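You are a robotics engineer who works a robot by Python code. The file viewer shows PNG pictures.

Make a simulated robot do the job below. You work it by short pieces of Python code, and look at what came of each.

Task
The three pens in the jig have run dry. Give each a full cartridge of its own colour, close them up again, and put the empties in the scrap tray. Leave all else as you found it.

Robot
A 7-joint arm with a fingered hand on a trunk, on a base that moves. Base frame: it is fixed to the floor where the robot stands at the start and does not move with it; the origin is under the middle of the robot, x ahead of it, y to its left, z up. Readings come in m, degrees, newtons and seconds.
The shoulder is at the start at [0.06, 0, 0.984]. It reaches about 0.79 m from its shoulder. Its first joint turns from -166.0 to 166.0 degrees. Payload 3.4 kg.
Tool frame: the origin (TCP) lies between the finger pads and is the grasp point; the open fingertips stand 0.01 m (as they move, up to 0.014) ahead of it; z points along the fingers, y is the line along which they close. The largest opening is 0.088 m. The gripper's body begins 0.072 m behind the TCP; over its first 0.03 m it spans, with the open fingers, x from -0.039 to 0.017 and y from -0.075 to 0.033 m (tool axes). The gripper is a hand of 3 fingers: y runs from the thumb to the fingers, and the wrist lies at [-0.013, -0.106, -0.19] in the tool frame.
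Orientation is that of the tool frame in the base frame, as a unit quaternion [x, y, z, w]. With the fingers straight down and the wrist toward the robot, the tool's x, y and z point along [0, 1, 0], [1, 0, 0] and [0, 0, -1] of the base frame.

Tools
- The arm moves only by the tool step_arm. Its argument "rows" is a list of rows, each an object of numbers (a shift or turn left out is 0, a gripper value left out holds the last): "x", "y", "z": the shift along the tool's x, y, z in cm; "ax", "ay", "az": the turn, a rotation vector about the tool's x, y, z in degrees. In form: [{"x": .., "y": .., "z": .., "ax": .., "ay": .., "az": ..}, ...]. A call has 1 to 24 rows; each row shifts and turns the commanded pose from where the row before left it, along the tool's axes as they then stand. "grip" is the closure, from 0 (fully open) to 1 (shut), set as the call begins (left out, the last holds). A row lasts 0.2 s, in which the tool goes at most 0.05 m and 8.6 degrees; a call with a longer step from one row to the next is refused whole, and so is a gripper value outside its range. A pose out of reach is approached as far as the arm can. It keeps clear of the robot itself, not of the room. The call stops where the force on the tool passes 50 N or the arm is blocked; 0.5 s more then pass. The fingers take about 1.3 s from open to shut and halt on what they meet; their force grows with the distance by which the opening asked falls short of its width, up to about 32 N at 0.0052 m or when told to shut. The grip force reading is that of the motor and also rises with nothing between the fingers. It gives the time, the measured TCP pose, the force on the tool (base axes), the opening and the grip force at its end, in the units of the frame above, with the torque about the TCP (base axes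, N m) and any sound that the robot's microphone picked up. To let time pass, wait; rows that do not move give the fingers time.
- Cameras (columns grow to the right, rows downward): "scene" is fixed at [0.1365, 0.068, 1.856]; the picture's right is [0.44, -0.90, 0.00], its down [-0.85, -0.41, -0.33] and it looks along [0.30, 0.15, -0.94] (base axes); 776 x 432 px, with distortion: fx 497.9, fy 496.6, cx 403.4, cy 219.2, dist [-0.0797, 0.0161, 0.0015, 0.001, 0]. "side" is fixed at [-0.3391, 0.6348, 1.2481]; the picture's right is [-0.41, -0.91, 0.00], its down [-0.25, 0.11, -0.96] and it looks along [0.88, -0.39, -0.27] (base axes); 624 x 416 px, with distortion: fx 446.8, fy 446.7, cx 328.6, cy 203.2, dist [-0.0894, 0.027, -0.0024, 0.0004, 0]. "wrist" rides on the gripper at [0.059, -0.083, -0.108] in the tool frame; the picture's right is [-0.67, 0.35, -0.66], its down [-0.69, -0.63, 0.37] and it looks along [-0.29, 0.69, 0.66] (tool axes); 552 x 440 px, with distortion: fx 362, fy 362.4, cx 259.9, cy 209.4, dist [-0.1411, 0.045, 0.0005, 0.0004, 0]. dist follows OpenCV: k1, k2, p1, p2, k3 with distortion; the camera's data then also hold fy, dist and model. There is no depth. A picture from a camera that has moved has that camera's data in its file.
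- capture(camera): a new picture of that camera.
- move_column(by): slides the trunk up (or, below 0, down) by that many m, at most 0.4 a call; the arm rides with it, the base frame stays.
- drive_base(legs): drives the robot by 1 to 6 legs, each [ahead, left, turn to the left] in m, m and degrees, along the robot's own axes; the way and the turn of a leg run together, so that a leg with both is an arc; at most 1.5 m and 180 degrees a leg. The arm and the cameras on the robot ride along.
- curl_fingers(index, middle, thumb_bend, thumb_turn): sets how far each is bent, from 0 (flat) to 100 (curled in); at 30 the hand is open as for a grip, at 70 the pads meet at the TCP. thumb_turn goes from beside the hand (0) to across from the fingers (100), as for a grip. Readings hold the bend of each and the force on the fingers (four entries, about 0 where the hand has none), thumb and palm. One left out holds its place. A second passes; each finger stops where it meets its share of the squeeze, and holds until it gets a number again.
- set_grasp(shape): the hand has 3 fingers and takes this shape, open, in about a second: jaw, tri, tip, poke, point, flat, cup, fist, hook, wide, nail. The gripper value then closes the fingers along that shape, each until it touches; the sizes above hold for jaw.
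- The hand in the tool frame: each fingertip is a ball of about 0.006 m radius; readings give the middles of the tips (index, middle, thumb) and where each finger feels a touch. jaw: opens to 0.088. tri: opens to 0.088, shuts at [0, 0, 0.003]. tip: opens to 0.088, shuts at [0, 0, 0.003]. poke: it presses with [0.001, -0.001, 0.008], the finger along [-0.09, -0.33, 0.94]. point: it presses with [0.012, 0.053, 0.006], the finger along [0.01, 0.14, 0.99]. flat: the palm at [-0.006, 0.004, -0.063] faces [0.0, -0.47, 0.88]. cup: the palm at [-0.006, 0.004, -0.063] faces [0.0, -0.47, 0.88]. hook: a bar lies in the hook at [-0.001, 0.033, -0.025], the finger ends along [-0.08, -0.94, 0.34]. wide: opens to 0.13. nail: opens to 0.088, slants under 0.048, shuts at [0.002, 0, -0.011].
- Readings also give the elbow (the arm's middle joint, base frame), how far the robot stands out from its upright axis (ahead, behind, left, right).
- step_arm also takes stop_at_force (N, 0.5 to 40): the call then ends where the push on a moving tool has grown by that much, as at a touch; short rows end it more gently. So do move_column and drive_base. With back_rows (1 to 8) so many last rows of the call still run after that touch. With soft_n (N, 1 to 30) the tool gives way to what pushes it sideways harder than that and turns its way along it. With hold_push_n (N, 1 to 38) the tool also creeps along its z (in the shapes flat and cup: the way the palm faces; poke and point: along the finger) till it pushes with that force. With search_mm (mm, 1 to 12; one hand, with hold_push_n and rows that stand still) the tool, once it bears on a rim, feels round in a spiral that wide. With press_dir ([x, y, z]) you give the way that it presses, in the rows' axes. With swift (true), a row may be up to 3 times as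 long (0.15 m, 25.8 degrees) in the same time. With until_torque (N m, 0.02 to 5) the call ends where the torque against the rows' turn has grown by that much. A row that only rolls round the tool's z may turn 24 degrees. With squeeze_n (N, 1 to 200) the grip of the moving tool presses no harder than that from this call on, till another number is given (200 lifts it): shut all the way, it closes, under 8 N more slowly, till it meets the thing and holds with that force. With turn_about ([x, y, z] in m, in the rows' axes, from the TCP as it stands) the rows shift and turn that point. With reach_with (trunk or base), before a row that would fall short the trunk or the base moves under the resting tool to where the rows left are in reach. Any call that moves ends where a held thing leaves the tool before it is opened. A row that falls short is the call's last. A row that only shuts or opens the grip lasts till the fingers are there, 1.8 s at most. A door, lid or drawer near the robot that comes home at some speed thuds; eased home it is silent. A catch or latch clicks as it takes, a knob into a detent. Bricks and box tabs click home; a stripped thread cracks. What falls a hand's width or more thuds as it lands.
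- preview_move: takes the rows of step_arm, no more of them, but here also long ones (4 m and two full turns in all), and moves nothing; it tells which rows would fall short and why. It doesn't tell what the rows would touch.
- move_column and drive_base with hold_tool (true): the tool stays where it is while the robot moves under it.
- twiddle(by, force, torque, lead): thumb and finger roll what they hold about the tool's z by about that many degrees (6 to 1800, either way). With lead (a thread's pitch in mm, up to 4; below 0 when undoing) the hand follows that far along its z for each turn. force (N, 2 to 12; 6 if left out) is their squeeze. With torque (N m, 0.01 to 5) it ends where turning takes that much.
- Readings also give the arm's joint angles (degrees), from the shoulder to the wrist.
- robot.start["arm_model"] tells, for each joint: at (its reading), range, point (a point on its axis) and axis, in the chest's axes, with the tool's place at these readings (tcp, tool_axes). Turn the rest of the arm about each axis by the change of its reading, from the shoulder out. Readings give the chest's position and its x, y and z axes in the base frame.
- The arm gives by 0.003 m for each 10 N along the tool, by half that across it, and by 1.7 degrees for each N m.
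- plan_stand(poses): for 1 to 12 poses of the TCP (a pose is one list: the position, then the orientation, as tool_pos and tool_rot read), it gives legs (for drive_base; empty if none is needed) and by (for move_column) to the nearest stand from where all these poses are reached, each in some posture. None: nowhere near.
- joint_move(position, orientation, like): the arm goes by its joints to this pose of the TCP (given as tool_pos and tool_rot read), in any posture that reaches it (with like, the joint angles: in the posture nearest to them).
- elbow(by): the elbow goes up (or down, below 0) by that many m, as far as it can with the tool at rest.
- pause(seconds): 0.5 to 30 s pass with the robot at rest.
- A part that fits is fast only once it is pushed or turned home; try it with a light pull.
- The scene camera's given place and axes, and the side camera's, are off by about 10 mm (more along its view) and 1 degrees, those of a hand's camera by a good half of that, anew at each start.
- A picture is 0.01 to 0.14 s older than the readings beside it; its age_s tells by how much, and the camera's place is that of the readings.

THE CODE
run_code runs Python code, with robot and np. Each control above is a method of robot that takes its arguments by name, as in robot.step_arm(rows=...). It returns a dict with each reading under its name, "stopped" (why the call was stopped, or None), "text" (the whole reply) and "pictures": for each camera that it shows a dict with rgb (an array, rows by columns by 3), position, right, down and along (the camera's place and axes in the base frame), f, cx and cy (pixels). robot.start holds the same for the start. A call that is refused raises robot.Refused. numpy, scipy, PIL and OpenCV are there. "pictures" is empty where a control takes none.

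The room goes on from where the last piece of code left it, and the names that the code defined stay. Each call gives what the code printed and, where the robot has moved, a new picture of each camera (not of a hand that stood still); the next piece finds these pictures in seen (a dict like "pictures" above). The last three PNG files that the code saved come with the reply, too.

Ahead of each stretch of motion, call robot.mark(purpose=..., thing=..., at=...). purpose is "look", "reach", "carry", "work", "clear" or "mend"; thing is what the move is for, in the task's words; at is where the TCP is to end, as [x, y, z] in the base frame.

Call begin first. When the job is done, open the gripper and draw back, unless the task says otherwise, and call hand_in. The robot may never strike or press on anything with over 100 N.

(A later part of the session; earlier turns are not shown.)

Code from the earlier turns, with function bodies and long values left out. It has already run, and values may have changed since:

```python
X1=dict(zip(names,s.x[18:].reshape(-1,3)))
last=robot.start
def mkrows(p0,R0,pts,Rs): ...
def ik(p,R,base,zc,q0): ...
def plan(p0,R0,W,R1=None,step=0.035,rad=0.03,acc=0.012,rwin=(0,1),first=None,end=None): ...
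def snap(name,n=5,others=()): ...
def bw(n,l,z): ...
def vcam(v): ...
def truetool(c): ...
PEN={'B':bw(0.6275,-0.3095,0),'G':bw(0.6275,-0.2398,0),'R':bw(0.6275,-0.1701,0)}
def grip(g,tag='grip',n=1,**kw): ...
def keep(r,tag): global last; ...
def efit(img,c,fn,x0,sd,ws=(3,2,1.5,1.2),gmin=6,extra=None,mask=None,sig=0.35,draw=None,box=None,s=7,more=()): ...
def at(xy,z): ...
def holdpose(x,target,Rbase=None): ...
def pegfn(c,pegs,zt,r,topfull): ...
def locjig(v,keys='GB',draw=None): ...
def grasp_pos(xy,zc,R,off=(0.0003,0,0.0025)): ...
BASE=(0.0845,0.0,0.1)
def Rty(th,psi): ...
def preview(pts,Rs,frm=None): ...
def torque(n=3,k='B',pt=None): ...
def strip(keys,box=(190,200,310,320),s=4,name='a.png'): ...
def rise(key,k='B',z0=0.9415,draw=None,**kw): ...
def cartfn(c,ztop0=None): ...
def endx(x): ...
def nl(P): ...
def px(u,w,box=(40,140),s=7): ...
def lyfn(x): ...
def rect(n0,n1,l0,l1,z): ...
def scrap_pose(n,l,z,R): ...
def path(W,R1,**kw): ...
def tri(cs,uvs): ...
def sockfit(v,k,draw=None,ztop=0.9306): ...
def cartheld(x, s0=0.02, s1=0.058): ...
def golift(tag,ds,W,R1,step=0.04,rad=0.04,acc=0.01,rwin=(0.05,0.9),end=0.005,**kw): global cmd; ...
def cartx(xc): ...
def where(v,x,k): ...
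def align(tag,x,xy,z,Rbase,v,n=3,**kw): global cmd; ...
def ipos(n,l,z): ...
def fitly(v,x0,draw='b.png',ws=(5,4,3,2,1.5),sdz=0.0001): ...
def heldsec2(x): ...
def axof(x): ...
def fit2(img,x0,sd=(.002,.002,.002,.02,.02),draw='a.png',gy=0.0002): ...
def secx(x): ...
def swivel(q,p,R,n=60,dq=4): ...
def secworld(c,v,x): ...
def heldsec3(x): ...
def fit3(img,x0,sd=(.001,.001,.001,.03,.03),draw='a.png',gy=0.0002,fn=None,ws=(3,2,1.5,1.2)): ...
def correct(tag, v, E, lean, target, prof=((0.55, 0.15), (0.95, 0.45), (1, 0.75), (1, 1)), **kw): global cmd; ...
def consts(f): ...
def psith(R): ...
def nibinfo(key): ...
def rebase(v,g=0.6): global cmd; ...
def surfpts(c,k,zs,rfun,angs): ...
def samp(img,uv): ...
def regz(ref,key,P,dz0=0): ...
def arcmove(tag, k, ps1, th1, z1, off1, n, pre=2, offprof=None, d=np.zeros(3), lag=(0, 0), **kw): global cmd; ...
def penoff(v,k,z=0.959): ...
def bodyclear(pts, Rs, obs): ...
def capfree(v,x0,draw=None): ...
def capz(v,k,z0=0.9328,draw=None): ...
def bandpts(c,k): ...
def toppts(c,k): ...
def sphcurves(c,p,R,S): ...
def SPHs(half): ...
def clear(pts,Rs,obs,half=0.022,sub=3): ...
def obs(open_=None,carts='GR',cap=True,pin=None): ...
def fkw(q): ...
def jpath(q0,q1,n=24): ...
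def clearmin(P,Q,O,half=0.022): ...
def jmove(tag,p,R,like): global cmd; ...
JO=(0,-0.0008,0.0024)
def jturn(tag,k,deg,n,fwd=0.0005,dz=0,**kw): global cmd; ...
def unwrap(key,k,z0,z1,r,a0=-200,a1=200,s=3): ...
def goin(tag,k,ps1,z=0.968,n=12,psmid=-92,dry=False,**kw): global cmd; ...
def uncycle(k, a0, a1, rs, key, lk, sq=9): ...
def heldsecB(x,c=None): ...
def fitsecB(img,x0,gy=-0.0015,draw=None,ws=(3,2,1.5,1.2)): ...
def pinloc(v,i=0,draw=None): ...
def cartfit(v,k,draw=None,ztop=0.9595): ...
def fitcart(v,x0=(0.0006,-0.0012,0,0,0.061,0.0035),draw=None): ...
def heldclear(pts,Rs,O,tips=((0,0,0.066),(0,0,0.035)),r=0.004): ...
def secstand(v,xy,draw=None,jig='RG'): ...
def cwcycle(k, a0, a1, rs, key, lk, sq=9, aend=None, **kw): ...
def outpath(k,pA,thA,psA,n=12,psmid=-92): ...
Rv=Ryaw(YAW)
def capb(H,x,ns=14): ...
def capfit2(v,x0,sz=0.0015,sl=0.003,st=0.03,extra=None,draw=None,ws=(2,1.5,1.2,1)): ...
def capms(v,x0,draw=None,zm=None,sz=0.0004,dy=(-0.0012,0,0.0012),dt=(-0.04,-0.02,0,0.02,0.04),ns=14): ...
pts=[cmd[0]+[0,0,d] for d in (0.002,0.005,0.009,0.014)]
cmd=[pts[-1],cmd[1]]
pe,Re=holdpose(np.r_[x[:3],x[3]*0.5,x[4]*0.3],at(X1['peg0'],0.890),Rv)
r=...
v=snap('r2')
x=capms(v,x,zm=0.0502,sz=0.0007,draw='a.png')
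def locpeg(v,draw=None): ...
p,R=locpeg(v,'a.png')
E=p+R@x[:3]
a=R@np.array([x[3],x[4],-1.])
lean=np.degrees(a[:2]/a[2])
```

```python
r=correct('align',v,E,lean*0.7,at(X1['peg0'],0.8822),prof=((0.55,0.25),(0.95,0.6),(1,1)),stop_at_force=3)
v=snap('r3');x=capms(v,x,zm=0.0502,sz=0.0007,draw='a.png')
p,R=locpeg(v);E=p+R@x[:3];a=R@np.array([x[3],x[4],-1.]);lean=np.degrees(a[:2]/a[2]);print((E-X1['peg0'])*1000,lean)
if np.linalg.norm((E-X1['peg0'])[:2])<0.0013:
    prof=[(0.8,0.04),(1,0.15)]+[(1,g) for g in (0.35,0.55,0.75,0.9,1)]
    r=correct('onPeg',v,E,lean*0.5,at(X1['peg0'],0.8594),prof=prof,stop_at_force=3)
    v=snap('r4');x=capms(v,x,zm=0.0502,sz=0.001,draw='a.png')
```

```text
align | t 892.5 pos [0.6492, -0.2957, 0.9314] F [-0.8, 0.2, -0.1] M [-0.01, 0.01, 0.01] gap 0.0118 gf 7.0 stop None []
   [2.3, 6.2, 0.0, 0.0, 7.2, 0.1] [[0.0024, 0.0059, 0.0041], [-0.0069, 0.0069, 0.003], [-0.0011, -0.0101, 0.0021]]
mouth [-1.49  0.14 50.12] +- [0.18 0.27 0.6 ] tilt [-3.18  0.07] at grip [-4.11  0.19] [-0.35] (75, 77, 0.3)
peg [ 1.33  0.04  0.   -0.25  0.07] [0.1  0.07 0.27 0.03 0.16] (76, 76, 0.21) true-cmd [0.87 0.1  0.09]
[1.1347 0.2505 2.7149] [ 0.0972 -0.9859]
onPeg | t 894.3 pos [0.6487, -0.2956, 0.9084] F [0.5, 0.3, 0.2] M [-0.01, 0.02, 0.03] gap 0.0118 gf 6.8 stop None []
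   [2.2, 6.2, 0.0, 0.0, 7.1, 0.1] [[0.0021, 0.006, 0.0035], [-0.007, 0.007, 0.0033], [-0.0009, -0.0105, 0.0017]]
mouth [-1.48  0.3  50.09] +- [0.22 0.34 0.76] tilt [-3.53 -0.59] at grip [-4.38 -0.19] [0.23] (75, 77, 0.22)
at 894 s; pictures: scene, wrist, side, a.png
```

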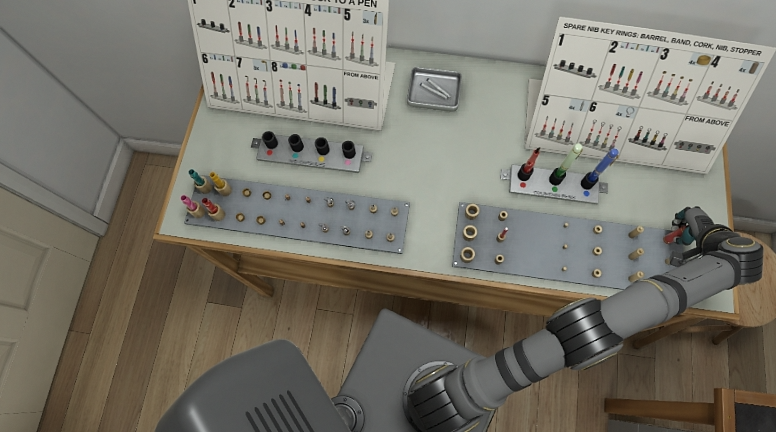

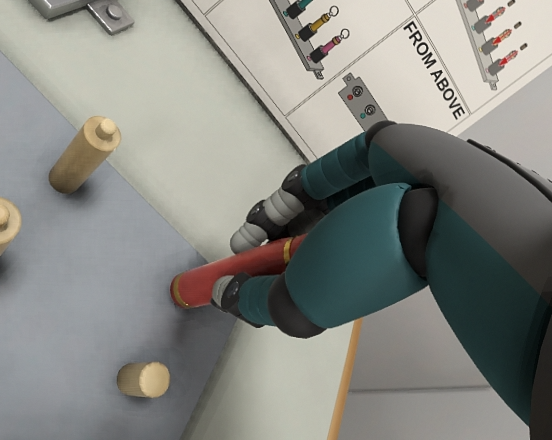

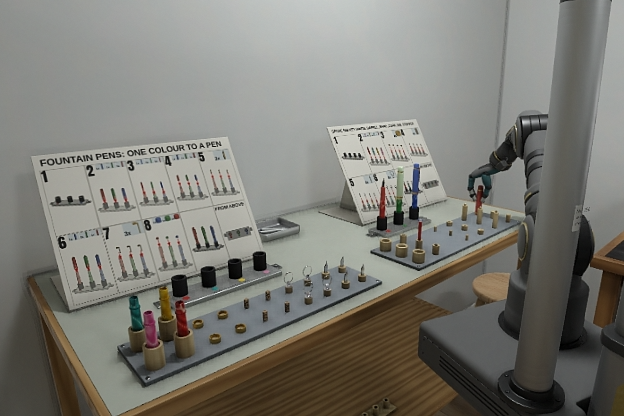

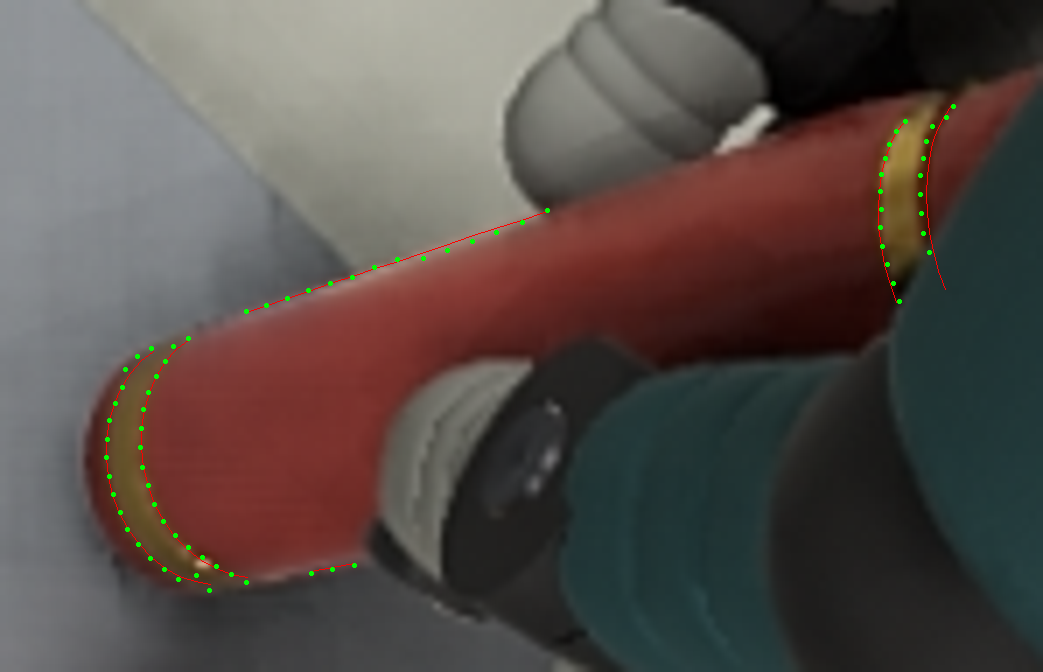

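```python
O=obs('R',carts='R')
ph=at(X1['peg0'],0.985)+Rv@np.array([0.002,0.0006,0])
qh,e=ik(ph,Rv,BASE,0.982,np.array(last['joint angles']));print(np.round(qh),e)
for psg in (-112,-106):
  Rg=Rty(73,psg);pg=grasp_pos(PEN['R'],0.959,Rg,JO)
  for ps,back,up,th in ((-97,0.075,0.0,64),(-90,0.075,0.0,64),(-100,0.085,0.01,64),(-80,0.075,0.0,64)):
    Rb=Rty(th,ps);pb=at(PEN['R'],0.959)-Rb@np.array([0,0.004,back])+[0,0,up]
    for seed in ([-15,-5,2,138,70,-45,30.],[10,-5,20,138,64,-38,30.]):
        q1,e=ik(pb,Rb,BASE,0.982,np.array(seed))
        P,Q,_=jpath(qh,q1);c=clear(P,Q,O,half=0.025,sub=1)
        print(psg,ps,back,np.round(q1).astype(int),round(e,1),'minz',round(min(p[2] for p in P),3),{k:v_[0] for k,v_ in c.items()})
  break
```

```text
[ 37.  51. -10.  35.  40.  76. -63.] 0.004691659247036997
-112 -97 0.075 [-17  -6   4 138  79 -47  22] 0.0 minz 0.985 {'penB': 22, 'penG': 2, 'penR': 5, 'cartR': 63, 'cap': 32, 'tall0': 90, 'tall1': 97, 'tall2': 116}
-112 -97 0.075 [  5  -7  25 138  80 -45  23] 0.0 minz 0.985 {'penB': 27, 'penG': 2, 'penR': 7, 'cartR': 63, 'cap': 32, 'tall0': 92, 'tall1': 97, 'tall2': 116}
-112 -90 0.075 [-14  -9   0 141  67 -37  27] 0.0 minz 0.985 {'penB': 6, 'penG': -7, 'penR': -5, 'cartR': 62, 'cap': 32, 'tall0': 88, 'tall1': 97, 'tall2': 116}
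-112 -90 0.075 [  8 -10  22 141  67 -34  29] 0.0 minz 0.985 {'penB': 8, 'penG': -6, 'penR': -2, 'cartR': 62, 'cap': 32, 'tall0': 91, 'tall1': 97, 'tall2': 116}
-112 -100 0.085 [-19  -8   5 137  86 -50  17] 0.0 minz 0.985 {'penB': 36, 'penG': 21, 'penR': 13, 'cartR': 76, 'cap': 32, 'tall0': 92, 'tall1': 97, 'tall2': 116}
-112 -100 0.085 [  3  -9  26 137  88 -47  17] 0.0 minz 0.985 {'penB': 41, 'penG': 22, 'penR': 12, 'cartR': 76, 'cap': 32, 'tall0': 93, 'tall1': 97, 'tall2': 116}
-112 -80 0.075 [-15 -11 -10 143  39 -26  42] 0.0 minz 0.985 {'penB': -9, 'penG': -6, 'penR': 27, 'cartR': 64, 'cap': 32, 'tall0': 84, 'tall1': 97, 'tall2': 116}
-112 -80 0.075 [  6 -11   9 143  35 -24  48] 0.0 minz 0.985 {'penB': -15, 'penG': -4, 'penR': 28, 'cartR': 64, 'cap': 32, 'tall0': 84, 'tall1': 97, 'tall2': 116}
at 894 s; pictures: none, as the robot has not moved
```

```python
res=[]
for ps in (-100,-106,-112):
  for back in (0.08,0.095,0.11):
    for up in (0.0,0.015):
      for th in (60,68):
        Rb=Rty(th,ps);pb=at(PEN['R'],0.959)-Rb@np.array([0,0.002,back])+[0,0,up]
        q1,e=ik(pb,Rb,BASE,0.982,np.array([-5,-7,15,137,86,-50,17.]))
        P,Q,_=jpath(qh,q1);c=clear(P,Q,O,half=0.025,sub=1)
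        res.append((min(v_[0] for v_ in c.values()),ps,back,up,th,np.round(q1).astype(int).tolist(),round(e,1),{k:v_[0] for k,v_ in c.items() if v_[0]<60}))
for x_ in sorted(res,key=lambda a:-a[0])[:22]: print(x_)
```

```text
(32, -100, 0.095, 0.015, 60, [-8, -12, 15, 134, 97, -47, 4], np.float64(0.0), {'penB': 51, 'penG': 35, 'penR': 35, 'cap': 32})
(32, -100, 0.11, 0.015, 60, [-9, -16, 14, 136, 99, -47, 2], np.float64(0.0), {'penB': 55, 'penG': 46, 'penR': 46, 'cap': 32})
(32, -106, 0.11, 0.015, 60, [-10, -11, 18, 132, 104, -57, 4], np.float64(0.0), {'penG': 48, 'penR': 39, 'cap': 32})
(32, -112, 0.11, 0.015, 60, [-11, -6, 21, 127, 107, -66, 6], np.float64(0.0), {'penG': 49, 'penR': 33, 'cap': 32})
(29, -100, 0.11, 0.0, 60, [-8, -14, 15, 138, 96, -47, 6], np.float64(0.0), {'penB': 47, 'penG': 35, 'penR': 29, 'cap': 32})
(29, -106, 0.095, 0.015, 60, [-9, -8, 18, 130, 101, -57, 6], np.float64(0.0), {'penB': 59, 'penG': 38, 'penR': 29, 'cap': 32})
(23, -100, 0.08, 0.015, 60, [-7, -8, 15, 132, 94, -47, 7], np.float64(0.0), {'penB': 47, 'penG': 27, 'penR': 23, 'cap': 32})
(23, -112, 0.095, 0.015, 60, [-11, -3, 21, 125, 105, -66, 7], np.float64(0.0), {'penG': 40, 'penR': 23, 'cap': 32})
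(22, -100, 0.11, 0.015, 68, [-8, -15, 17, 143, 85, -49, 23], np.float64(0.0), {'penB': 33, 'penG': 30, 'penR': 22, 'cap': 32})
(21, -106, 0.11, 0.0, 60, [-10, -10, 19, 133, 101, -57, 7], np.float64(0.0), {'penB': 55, 'penG': 40, 'penR': 21, 'cap': 32})
(19, -100, 0.095, 0.0, 60, [-7, -10, 16, 136, 94, -47, 9], np.float64(0.0), {'penB': 43, 'penG': 26, 'penR': 19, 'cap': 32})
(17, -106, 0.08, 0.015, 60, [-8, -4, 18, 128, 99, -57, 7], np.float64(0.0), {'penB': 58, 'penG': 31, 'penR': 17, 'cap': 32})
(15, -100, 0.095, 0.015, 68, [-7, -11, 17, 141, 83, -50, 25], np.float64(0.0), {'penB': 32, 'penG': 19, 'penR': 15, 'cap': 32})
(15, -106, 0.11, 0.015, 68, [-10, -10, 21, 139, 92, -59, 22], np.float64(0.0), {'penB': 46, 'penG': 35, 'penR': 15, 'cap': 32})
(15, -112, 0.11, 0.0, 60, [-11, -4, 21, 128, 105, -66, 9], np.float64(0.0), {'penG': 42, 'penR': 15, 'cap': 32})
(14, -100, 0.08, 0.0, 60, [-7, -7, 16, 134, 91, -48, 11], np.float64(0.0), {'penB': 42, 'penG': 16, 'penR': 14, 'cap': 32})
(11, -106, 0.095, 0.0, 60, [-9, -6, 19, 131, 99, -57, 9], np.float64(0.0), {'penB': 54, 'penG': 30, 'penR': 11, 'cap': 32})
(11, -112, 0.08, 0.015, 60, [-10, 1, 20, 123, 103, -65, 9], np.float64(0.0), {'penG': 30, 'penR': 11, 'cap': 32})
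(9, -106, 0.08, 0.0, 60, [-8, -2, 18, 129, 97, -57, 11], np.float64(0.0), {'penB': 51, 'penG': 19, 'penR': 9, 'cap': 32})
(8, -100, 0.08, 0.015, 68, [-7, -7, 17, 138, 80, -51, 27], np.float64(0.0), {'penB': 29, 'penG': 8, 'penR': 11, 'cap': 32})
(8, -100, 0.11, 0.0, 68, [-8, -13, 17, 144, 82, -51, 27], np.float64(0.0), {'penB': 28, 'penG': 14, 'penR': 8, 'cap': 32})
(7, -112, 0.11, 0.015, 68, [-12, -4, 23, 133, 97, -69, 22], np.float64(0.0), {'penB': 54, 'penG': 37, 'penR': 7, 'cap': 32})
at 894 s; pictures: none, as the robot has not moved
```

```python
Rb=Rty(60,-104);pb=at(PEN['R'],0.959)-Rb@np.array([0,0.002,0.098])+[0,0,0.015]
q1,e=ik(pb,Rb,BASE,0.982,np.array([-5,-7,15,137,86,-50,17.]))
qq=q1.copy()
for ps in list(np.linspace(-108,-128,5))+list(np.linspace(-120,-56,9)):
    R=Rty(73,ps);p=grasp_pos(PEN['R'],0.959,R,JO);qq,e=ik(p,R,BASE,0.982,qq);print(round(ps),np.round(qq).astype(int),round(e,1),{k:v_[0] for k,v_ in clear([p,p],[R,R],O,half=0.02,sub=1).items() if v_[0]<60})
robot.mark(purpose='clear',thing='red cap',at=list(ph))
pts,Rs=plan(cmd[0],cmd[1],[ph],Rv,0.03,0.03,0.01,(0.3,1),0.008,0.015)
r=keep(robot.step_arm(rows=[dict(x=0)]+mkrows(cmd[0],cmd[1],pts,Rs),grip=0.58),'up');cmd=[pts[-1],Rs[-1]]
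P,Q,_=jpath(r['joint angles'],q1);c=clear(P,Q,O,half=0.027,sub=1);print(c)
v=snap('r5',3)
if not r['stopped'] and min(v_[0] for v_ in c.values())>20:
    robot.mark(purpose='reach',thing='red pen section (level grip to loosen it)',at=list(grasp_pos(PEN['R'],0.959,Rty(73,-126),JO)))
    r=jmove('wristUp',pb,Rb,q1);v=snap('r6')
```

```text
-108 [-12  20  13 120  75 -65  38] 0.0 {'penG': 33, 'penR': 5, 'cartR': 54}
-113 [-13  22  14 116  80 -70  36] 0.0 {'penG': 34, 'penR': 5}
-118 [-14  25  14 112  85 -74  34] 0.0 {'penG': 35, 'penR': 5}
-123 [-15  28  14 107  89 -79  33] 0.0 {'penG': 36, 'penR': 5}
-128 [-16  31  14 102  92 -84  32] 0.0 {'penG': 37, 'penR': 5}
-120 [-15  26  14 110  86 -76  34] 0.0 {'penG': 35, 'penR': 5}
-112 [-13  22  14 117  79 -69  36] 0.0 {'penG': 34, 'penR': 5, 'cartR': 59}
-104 [-10  18  13 123  70 -61  40] 0.0 {'penG': 33, 'penR': 5, 'cartR': 49}
-96 [ -7  14  11 128  58 -54  45] 0.0 {'penG': 33, 'penR': 5, 'cartR': 38}
-88 [ -4  12  10 132  44 -48  53] 0.0 {'penG': 30, 'penR': 5, 'cartR': 27}
-80 [  1  10   9 133  26 -43  62] 0.0 {'penG': 25, 'penR': 5, 'cartR': 22}
-72 [  6  10   8 134   6 -40  74] 0.0 {'penG': 20, 'penR': 5, 'cartR': 23}
-64 [ 11  11   7 132 -14 -40  87] 0.0 {'penG': 17, 'penR': 5, 'cartR': 30}
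-56 [ 16  13   7 129 -34 -42  99] 0.0 {'penG': 11, 'penR': 5, 'cartR': 43}
up | t 897.2 pos [0.6493, -0.2942, 0.9846] F [0.8, 0.0, 0.7] M [-0.01, 0.02, -0.03] gap 0.0356 gf 0.1 stop None []
{'penB': (54, 7.0, 2), 'penG': (38, 20.0, 1), 'penR': (33, 21.0, 1), 'cartR': (98, 24.0, 7), 'cap': (31, 0.0, 2), 'tall0': (93, 1.0, 2), 'tall1': (96, 0.0, 2), 'tall2': (114, 0.0, 2)}
wristUp | t 900.5 pos [0.5641, 0.0306, 1.0233] F [-0.4, 0.0, 0.1] M [0.0, 0.01, -0.01] gap 0.0356 gf 0.0 stop None []
   q [-8.5, -9.8, 17.0, 132.1, 100.0, -53.2, 4.8] err [-0.3  0.4  0.3] [ 0.1  -0.06  0.22]
at 901 s; pictures: scene, wrist, side
```

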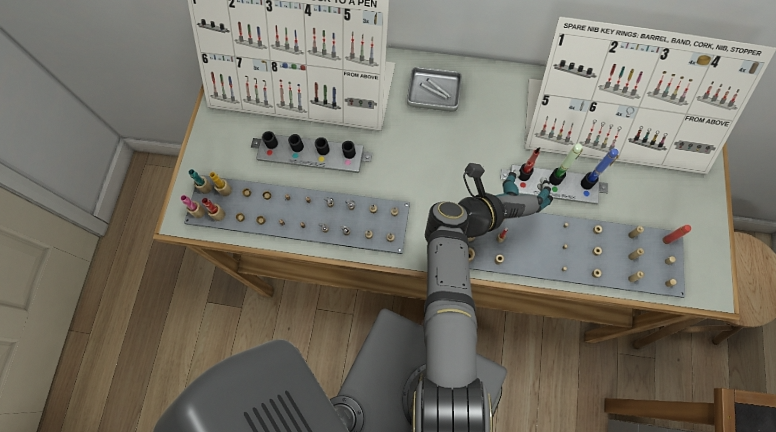

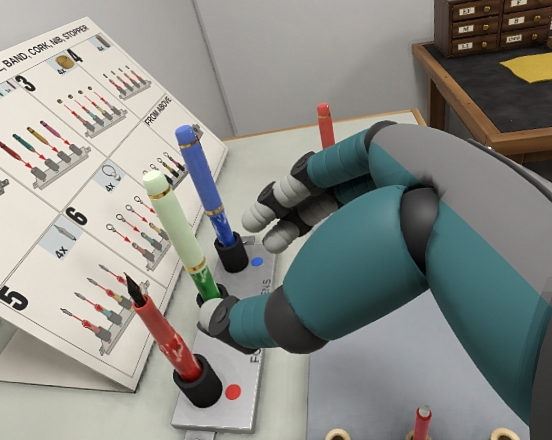

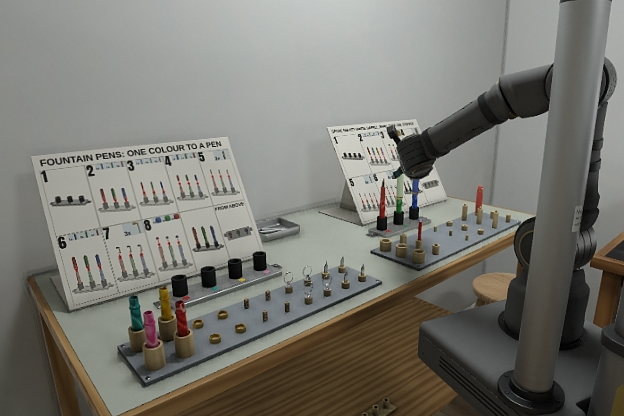

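```python
locjig(v,'RG');rebase(v,0.4)
pts,Rs=arcmove('in','R',-128,73,0.959,(0,-0.0016,0.0033),8,pre=0,dry=True)
print(clear([cmd[0]]+pts,[cmd[1]]+Rs,O,half=0.022));print([round(float(np.linalg.norm(a-b))*1000) for a,b in zip([cmd[0]]+pts[:-1],pts)])
r=arcmove('in','R',-128,73,0.959,(0,-0.0016,0.0033),8,pre=0,grip=0.64)
v=snap('r7');locjig(v,'RG',draw='b.png');g=penoff(v,'R')
```

```text
loc [-0.44  1.53 -0.3  -0.04 -0.02] (64, 96, 0.08) true [0.5651 0.0283 1.0229] true-cmd [ 0.64 -1.87 -0.14] [-0.1   0.11  0.19]
{'penB': (105, 8.0, 0), 'penG': (36, 8.0, 0), 'penR': (6, 8.0, 2), 'cartR': (63, 5.3, 7), 'cap': (293, 8.0, 0), 'tall0': (228, 8.0, 1), 'tall1': (247, 8.0, 3), 'tall2': (268, 0.0, 3)}
[9, 16, 16, 15, 14, 14, 13, 7]
in | t 903.3 pos [0.6459, 0.0326, 0.9592] F [-0.5, 0.3, -0.3] M [-0.02, 0.03, 0.03] gap 0.0322 gf 0.1 stop None []
   q [-14.3, 31.7, 16.6, 102.5, 91.5, -84.4, 31.9] [0.1, 0.0, 0.0, 0.1, 0.1, 0.0]
loc [-0.08  2.61 -0.46  0.03 -0.01] (52, 96, 0.07) true [0.6452 0.0317 0.9596] true-cmd [-0.54 -2.31 -0.35] [-0.16  0.04 -0.17]
pen in tool [ 0.   -3.97  3.  ] z 0.9596
at 903 s; pictures: scene, wrist, side, b.png
```

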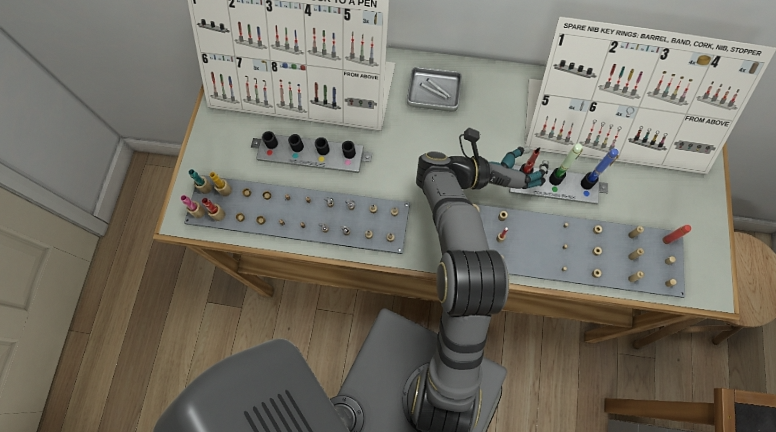

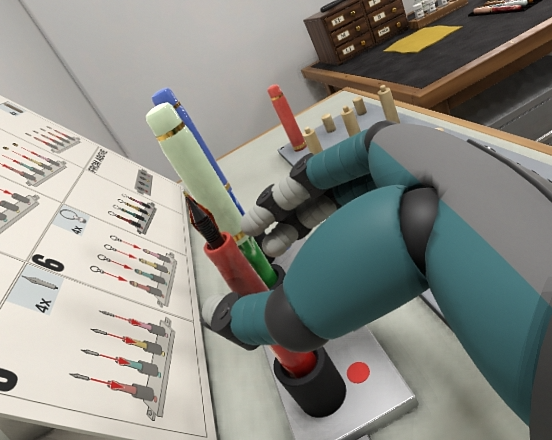

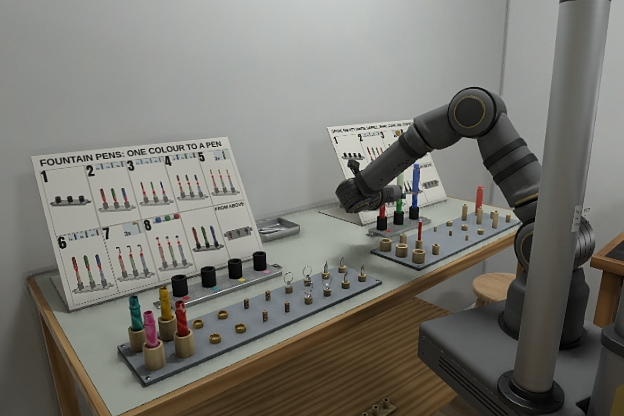

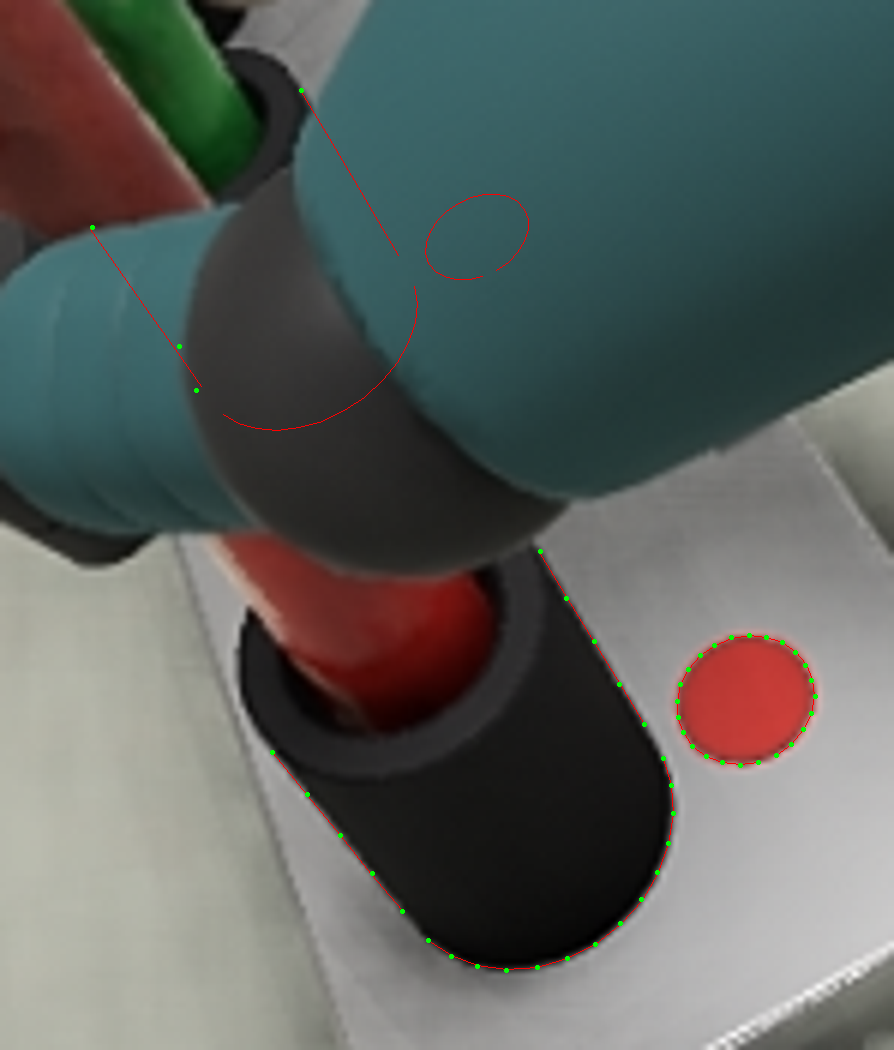

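```python
rebase(v,1.0)
R1=cmd[1];p1=at(PEN['R'],0.9592)-R1@np.array([0,-0.0018,0.0032]);print((p1-cmd[0])*1000)
r=keep(robot.step_arm(rows=mkrows(cmd[0],cmd[1],[p1],[R1])+[dict(x=0)]*6,grip=1,squeeze_n=22),'grip');cmd=[p1,R1]
print(r['fingertips'],r['touch'],r['finger forces'])
v=snap('r8');locjig(v,'R');g=penoff(v,'R')
```

```text
[0.5649 2.1032 0.5262]
grip | t 905.1 pos [0.6465, 0.0369, 0.9607] F [-0.2, -1.9, -0.6] M [-0.03, 0.02, 0.0] gap 0.0057 gf 21.7 stop None ['mean force: [-0.12, -0.71, 0.09]']
[[0.0049, 0.0078, 0.003], [-0.009, 0.0093, 0.0036], [0.0, -0.0101, 0.002]] [[0.0051, 0.0049, 0.0033], [-0.0089, 0.0045, 0.0038], [0.0, -0.0065, 0.0018]] [13.3, 7.7, 0.0, 0.0, 20.1, 0.1]
loc [ 0.01  1.05 -0.22  0.06  0.  ] (48, 48, 0.07) true [0.6465 0.0342 0.961 ] true-cmd [0.71 0.4  0.89] [0.2  0.19 0.03]
pen in tool [ 0.   -1.18  2.64] z 0.961
at 905 s; pictures: scene, wrist, side
```

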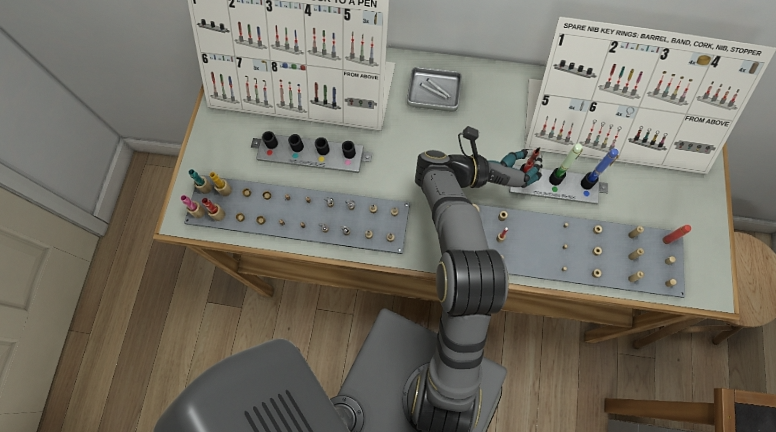

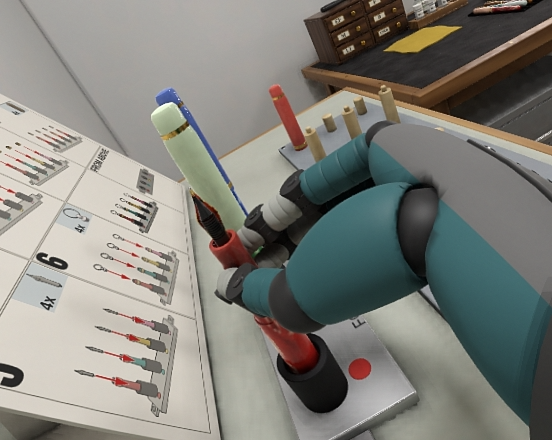

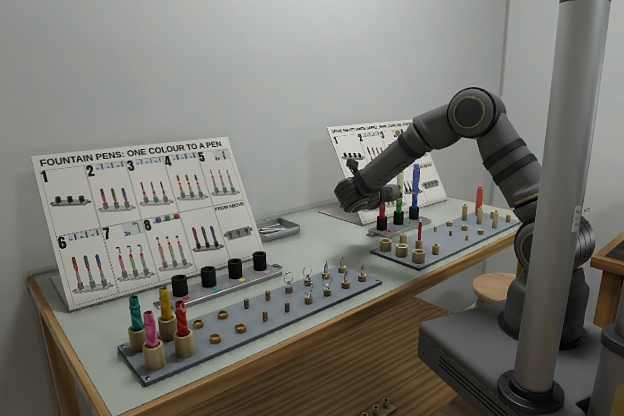

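```python
rebase(v,0.5)
robot.mark(purpose='work',thing='red pen section (loosen)',at=list(grasp_pos(PEN['R'],0.959,Rty(73,-60),JO)))
r=jturn('loosen','R',68,12,fwd=-0.0002,stop_at_force=13)
F,M=torque(1,'R')
v=snap('r9');locjig(v,'RG');g=penoff(v,'R')
strip(['r8','r9'],(160,170,280,300),7)
```

```text
loosen | t 908.1 pos [0.6481, 0.0326, 0.9598] F [-1.1, -3.7, 2.1] M [0.01, 0.0, -0.04] gap 0.0048 gf 22.2 stop None []
   [[0.0048, 0.0072, 0.0042], [-0.0083, 0.0069, 0.0015], [0.0015, -0.0104, 0.0019]] [[0.0033, 0.0035, 0.0042], [-0.0092, 0.0038, 0.0039], [0.0009, -0.0064, 0.0031]] [15.6, 7.7, 0.0, 0.0, 21.8, 0.0] [14.8, 12.3, 8.4, 130.7, -23.7, -40.9, 92.2] [-60.3  73. ]
F [-1.25 -3.25  2.05] M [-0.005  0.    -0.03 ] sd [0.015 0.    0.01 ] about axis [-0.009  0.002 -0.029] t 908.6 [[0.0048, 0.0072, 0.0042], [-0.0083, 0.0069, 0.0015], [0.0015, -0.0104, 0.0019]] [15.5, 7.6, 0.1, 0.1, 21.8, 0.0]
loc [ 0.61  1.54 -0.95  0.09  0.01] (90, 96, 0.08) true [0.6473 0.0302 0.9619] true-cmd [-1.06 -1.03  1.23] [ 0.13 -0.16  0.02]
pen in tool [ 0.   -1.39  4.66] z 0.9619
at 909 s; pictures: scene, wrist, side, a.png
```

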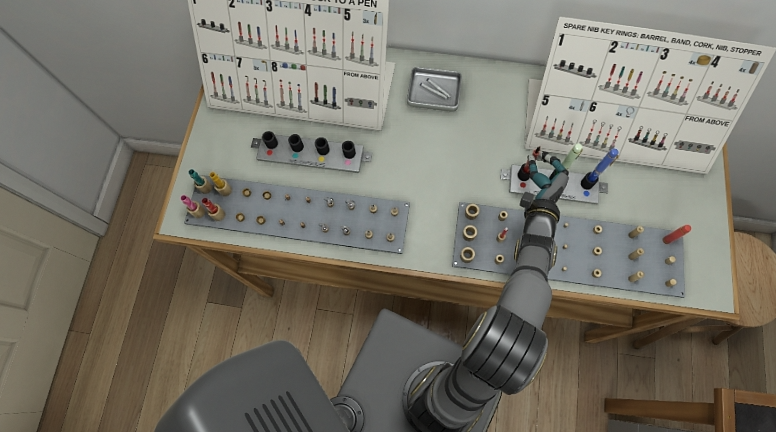

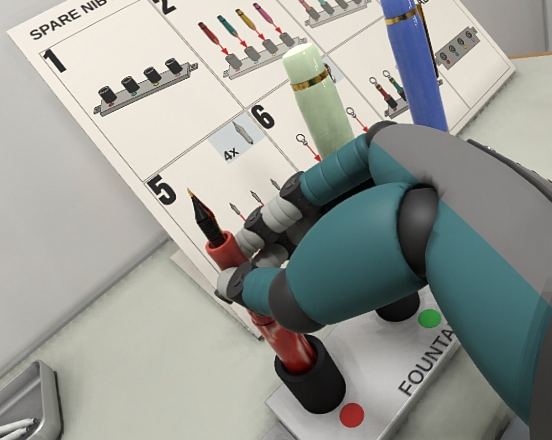

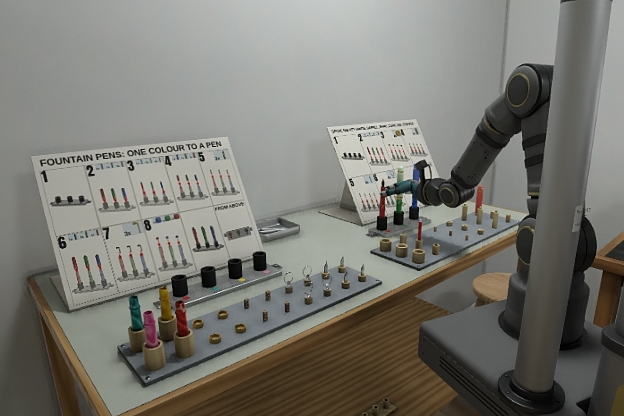

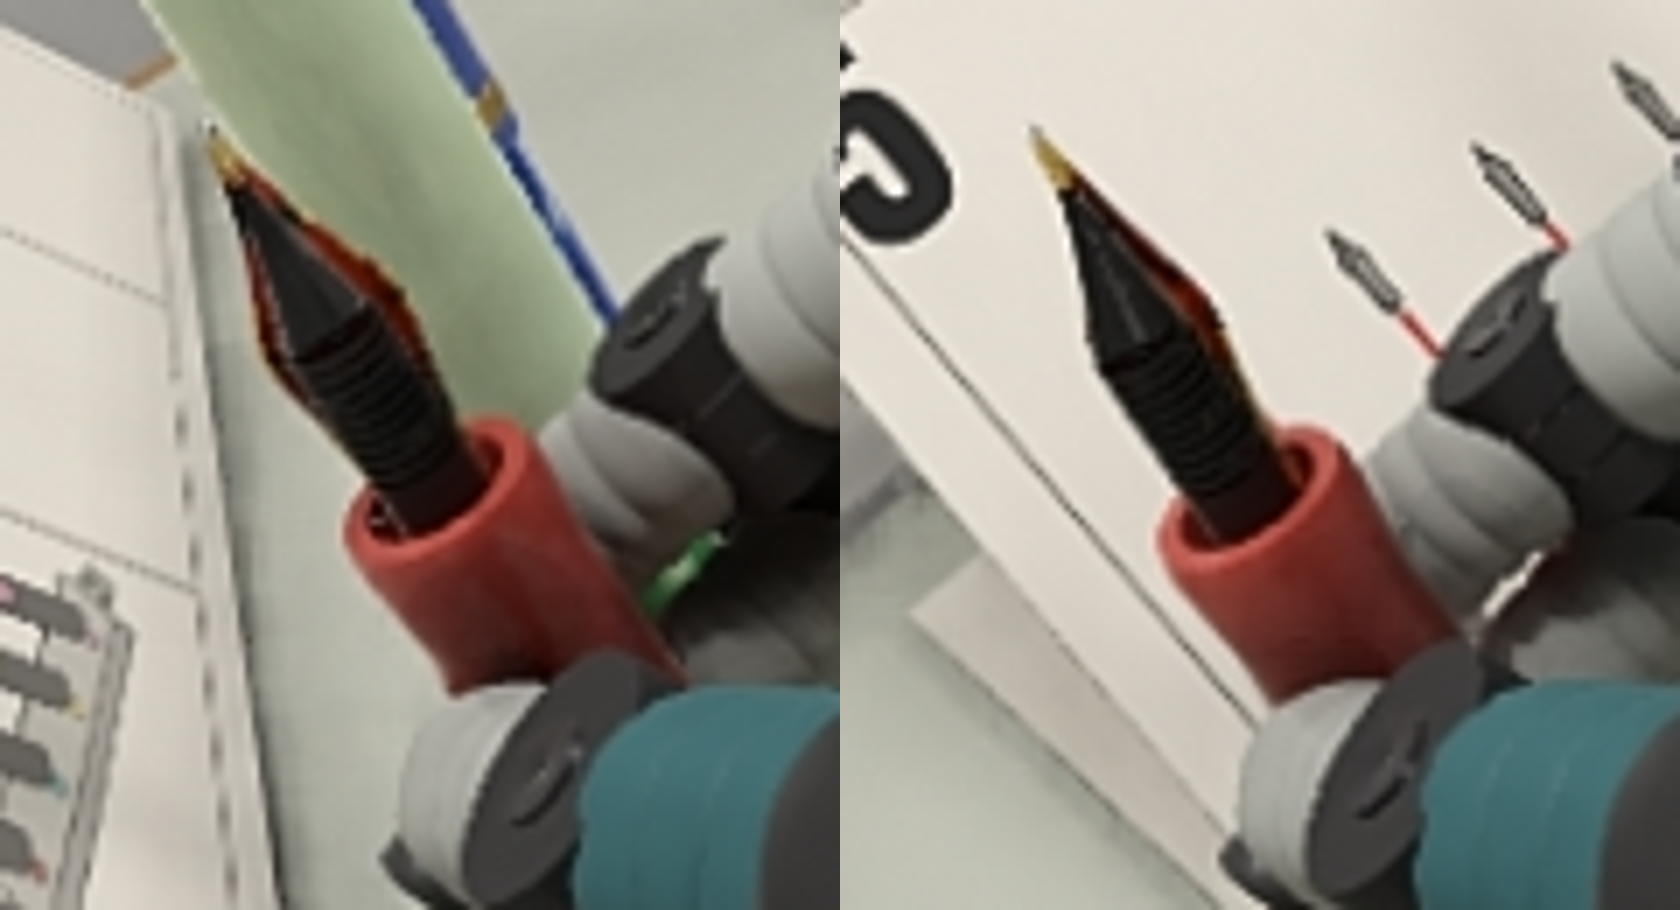

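```python
for ps in (-56,-52,-48):
    R=Rty(73,ps);p=grasp_pos(PEN['R'],0.959,R,JO);print(ps,clear([p,p],[R,R],O,half=0.010,sub=1)['penG'],clear([p,p],[R,R],O,half=0.021,sub=1)['penG'])
rebase(v,0.4)
r=jturn('loosen','R',7,2,fwd=0.0008,stop_at_force=10)
F,M=torque(2,'R')
v=snap('r10');locjig(v,'RG');g=penoff(v,'R')
strip(['r9','r10'],(160,170,280,300),7)
```

```text
-56 (11, 0.0, 4) (11, 0.0, 4)
-52 (7, 0.0, 4) (7, 0.0, 4)
-48 (3, 0.0, 4) (3, 0.0, 4)
loosen | t 909.4 pos [0.6484, 0.0324, 0.9598] F [-0.3, -3.7, 1.8] M [-0.05, -0.01, -0.03] gap 0.0048 gf 21.9 stop None []
   [[0.0048, 0.0072, 0.0042], [-0.0077, 0.0073, 0.003], [0.0015, -0.0104, 0.0019]] [[0.0045, 0.0051, 0.0038], [-0.0079, 0.0034, 0.0035], [0.0015, -0.007, 0.0023]] [16.2, 7.1, 0.0, 0.0, 21.0, 0.1] [18.7, 14.5, 8.2, 127.5, -39.9, -43.0, 101.8] [-53.2  72.9]
F [-0.5  -3.53  1.87] M [-0.02   0.003 -0.017] sd [0.024 0.019 0.009] about axis [-0.024  0.005 -0.015] t 910.4 [[0.0048, 0.0072, 0.0042], [-0.0077, 0.0073, 0.003], [-0.0002, -0.0101, 0.0025]] [15.9, 7.3, 0.1, 0.1, 20.7, 0.0]
loc [-0.84  2.09 -0.58  0.05  0.02] (91, 96, 0.08) true [0.6479 0.0301 0.9618] true-cmd [-0.93 -1.2   0.95] [-0.16  0.24 -0.06]
pen in tool [ 0.   -1.37  4.53] z 0.9618
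at 910 s; pictures: scene, wrist, side, a.png
```

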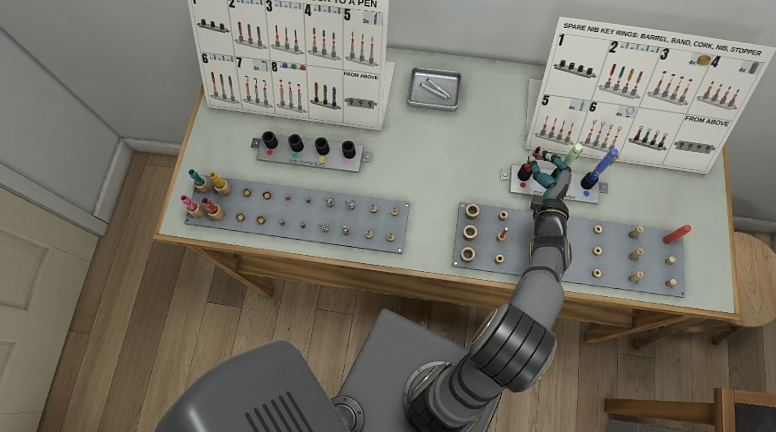

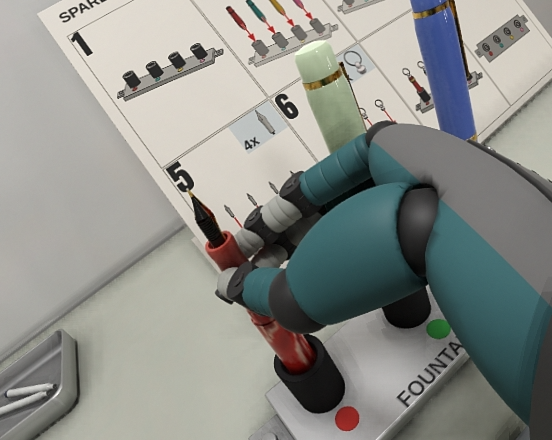

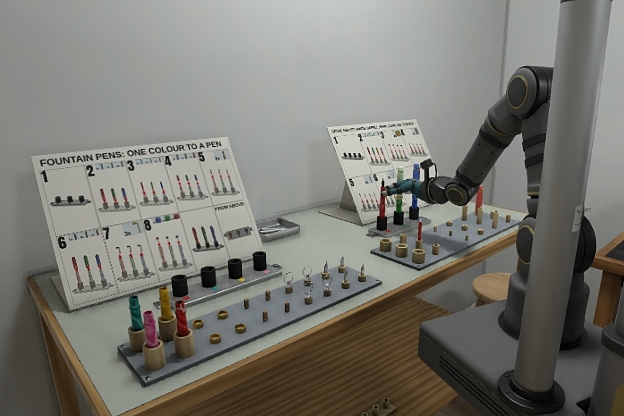

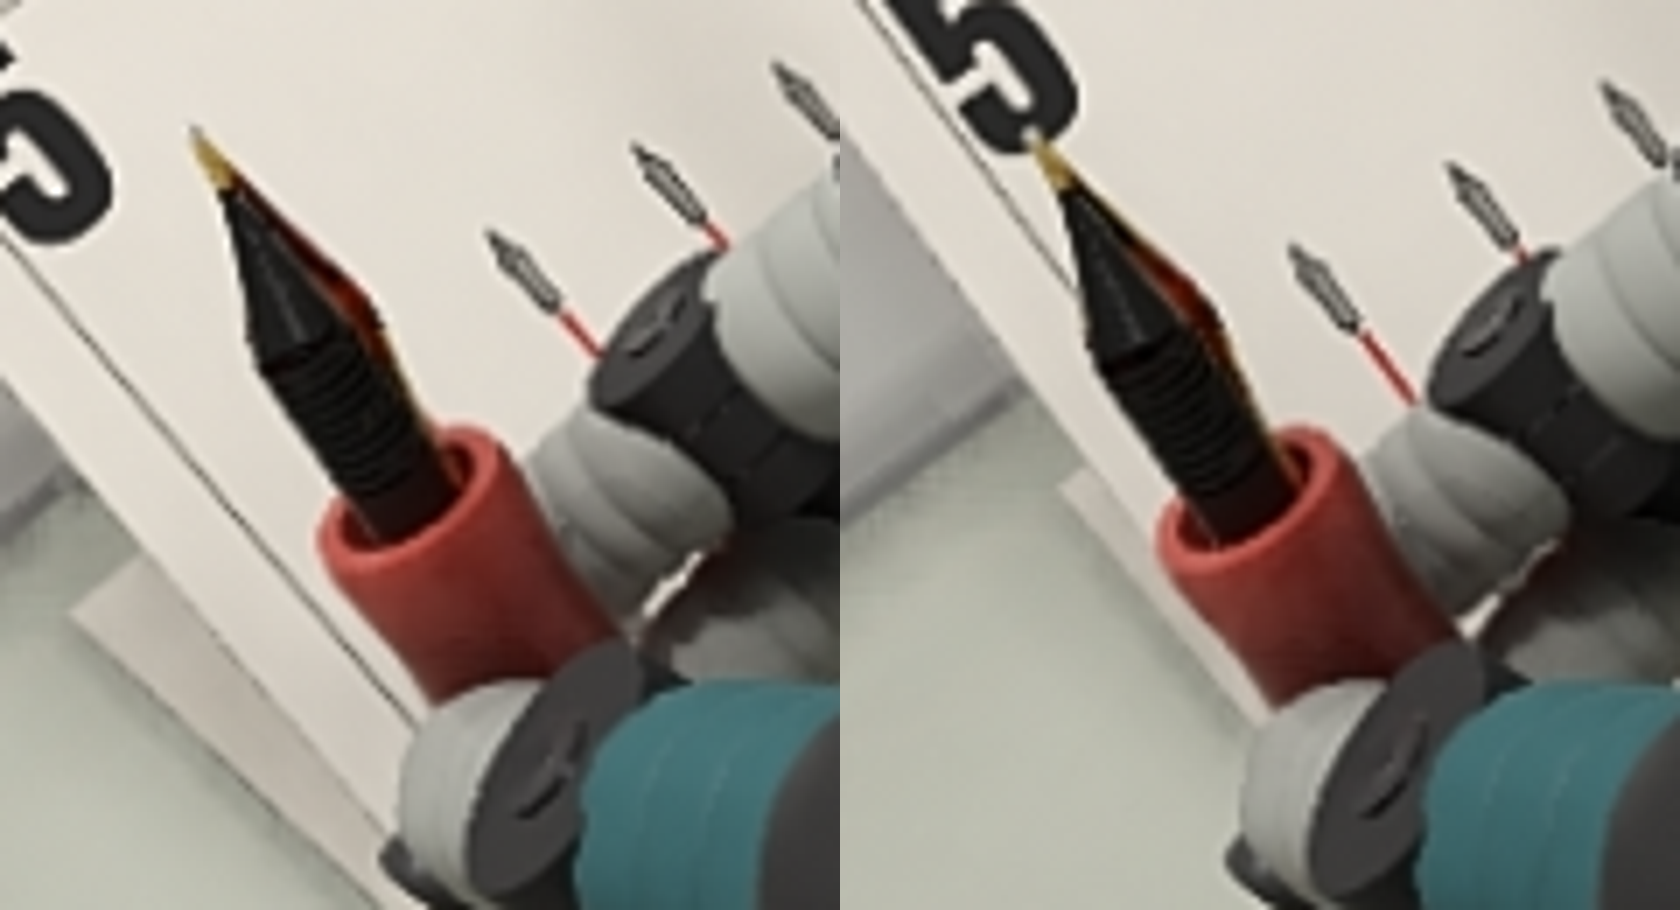

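```python
lR=nl(at(PEN['R'],0.9))[1]
ps=-74;Rb=Rty(64,ps);pb=grasp_pos(PEN['R'],0.959,Rty(73,ps),JO)-Rty(73,ps)[:,2]*0.075+[0,0,0.022]
pts,Rs=plan(cmd[0],cmd[1],[pb],Rb,0.025,0.03,0.008,(0,0.8),0.005,0.012)
print(clear([cmd[0]]+list(pts),[cmd[1]]+list(Rs),O))
qq=np.array(last['joint angles'])
for p,R in zip(pts,Rs): qq,e=ik(p,R,BASE,0.982,qq)
print(np.round(qq),e)
for pA,RA in ((bw(0.54,lR,0.988),Rty(22,-78)),(bw(0.55,lR,0.995),Rty(22,-78)),(bw(0.55,lR+0.01,1.0),Rty(20,-80))):
    q1,e=ik(pA,RA,BASE,0.982,np.array([-4,-4,-5,116,-38,36,90.]))
    P,Q,_=jpath(qq,q1);print(np.round(q1),e,min(p[2] for p in P),clear(P,Q,O,half=0.027,sub=1),clear([pA,pA],[RA,RA],O,half=0.052,sub=1))
preview(pts,Rs)
```

```text
{'penB': (65, 0.0, 4), 'penG': (8, 0.0, 4), 'penR': (7, 0.0, 2), 'cartR': (49, 0.0, 9), 'cap': (234, 0.0, 7), 'tall0': (173, 0.0, 7), 'tall1': (183, 0.0, 10), 'tall2': (175, 0.0, 10)}
[ 19. -13.  13. 142.  -3. -18.  80.] 0.0008993481504380023
[ -8.  -7.   3. 119. -43.  43. 103.] 0.0009970968828285245 0.9702503140248158 {'penB': (94, 0.0, 0), 'penG': (47, 0.0, 0), 'penR': (35, 8.0, 0), 'cartR': (69, 20.0, 2), 'cap': (243, 0.0, 4), 'tall0': (194, 0.0, 4), 'tall1': (197, 0.0, 4), 'tall2': (209, 0.0, 7)} {'penB': (98, 0.0, 0), 'penG': (57, 0.0, 0), 'penR': (73, 0.0, 0), 'cartR': (69, 0.0, 2), 'cap': (249, 0.0, 1), 'tall0': (188, 0.0, 1), 'tall1': (198, 0.0, 1), 'tall2': (218, 0.0, 1)}
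[ -9.  -6.   2. 116. -42.  45. 102.] 0.0008905966411997803 0.9749110695086287 {'penB': (94, 0.0, 0), 'penG': (46, 1.0, 0), 'penR': (31, 9.0, 0), 'cartR': (78, 5.0, 8), 'cap': (243, 0.0, 4), 'tall0': (194, 0.0, 4), 'tall1': (197, 0.0, 4), 'tall2': (209, 0.0, 7)} {'penB': (92, 0.0, 0), 'penG': (47, 0.0, 0), 'penR': (65, 0.0, 0), 'cartR': (81, 0.0, 2), 'cap': (251, 0.0, 1), 'tall0': (192, 0.0, 1), 'tall1': (204, 0.0, 1), 'tall2': (225, 0.0, 1)}
[-10.  -4.   3. 114. -42.  50. 104.] 0.0009873995919743547 0.974289147473533 {'penB': (94, 0.0, 0), 'penG': (46, 1.0, 0), 'penR': (29, 9.0, 0), 'cartR': (78, 5.0, 8), 'cap': (243, 0.0, 4), 'tall0': (194, 0.0, 4), 'tall1': (197, 0.0, 4), 'tall2': (209, 0.0, 7)} {'penB': (101, 0.0, 0), 'penG': (53, 0.0, 0), 'penR': (61, 0.0, 0), 'cartR': (87, 0.0, 2), 'cap': (262, 0.0, 1), 'tall0': (203, 0.0, 1), 'tall1': (214, 0.0, 1), 'tall2': (234, 0.0, 1)}
every row is in reach
fingertips at the last pose, as now bent (base frame): [[0.598, -0.007, 1.005], [0.592, -0.011, 0.994], [0.585, 0.004, 1.001]]
at 910 s; pictures: scene, wrist, side
```

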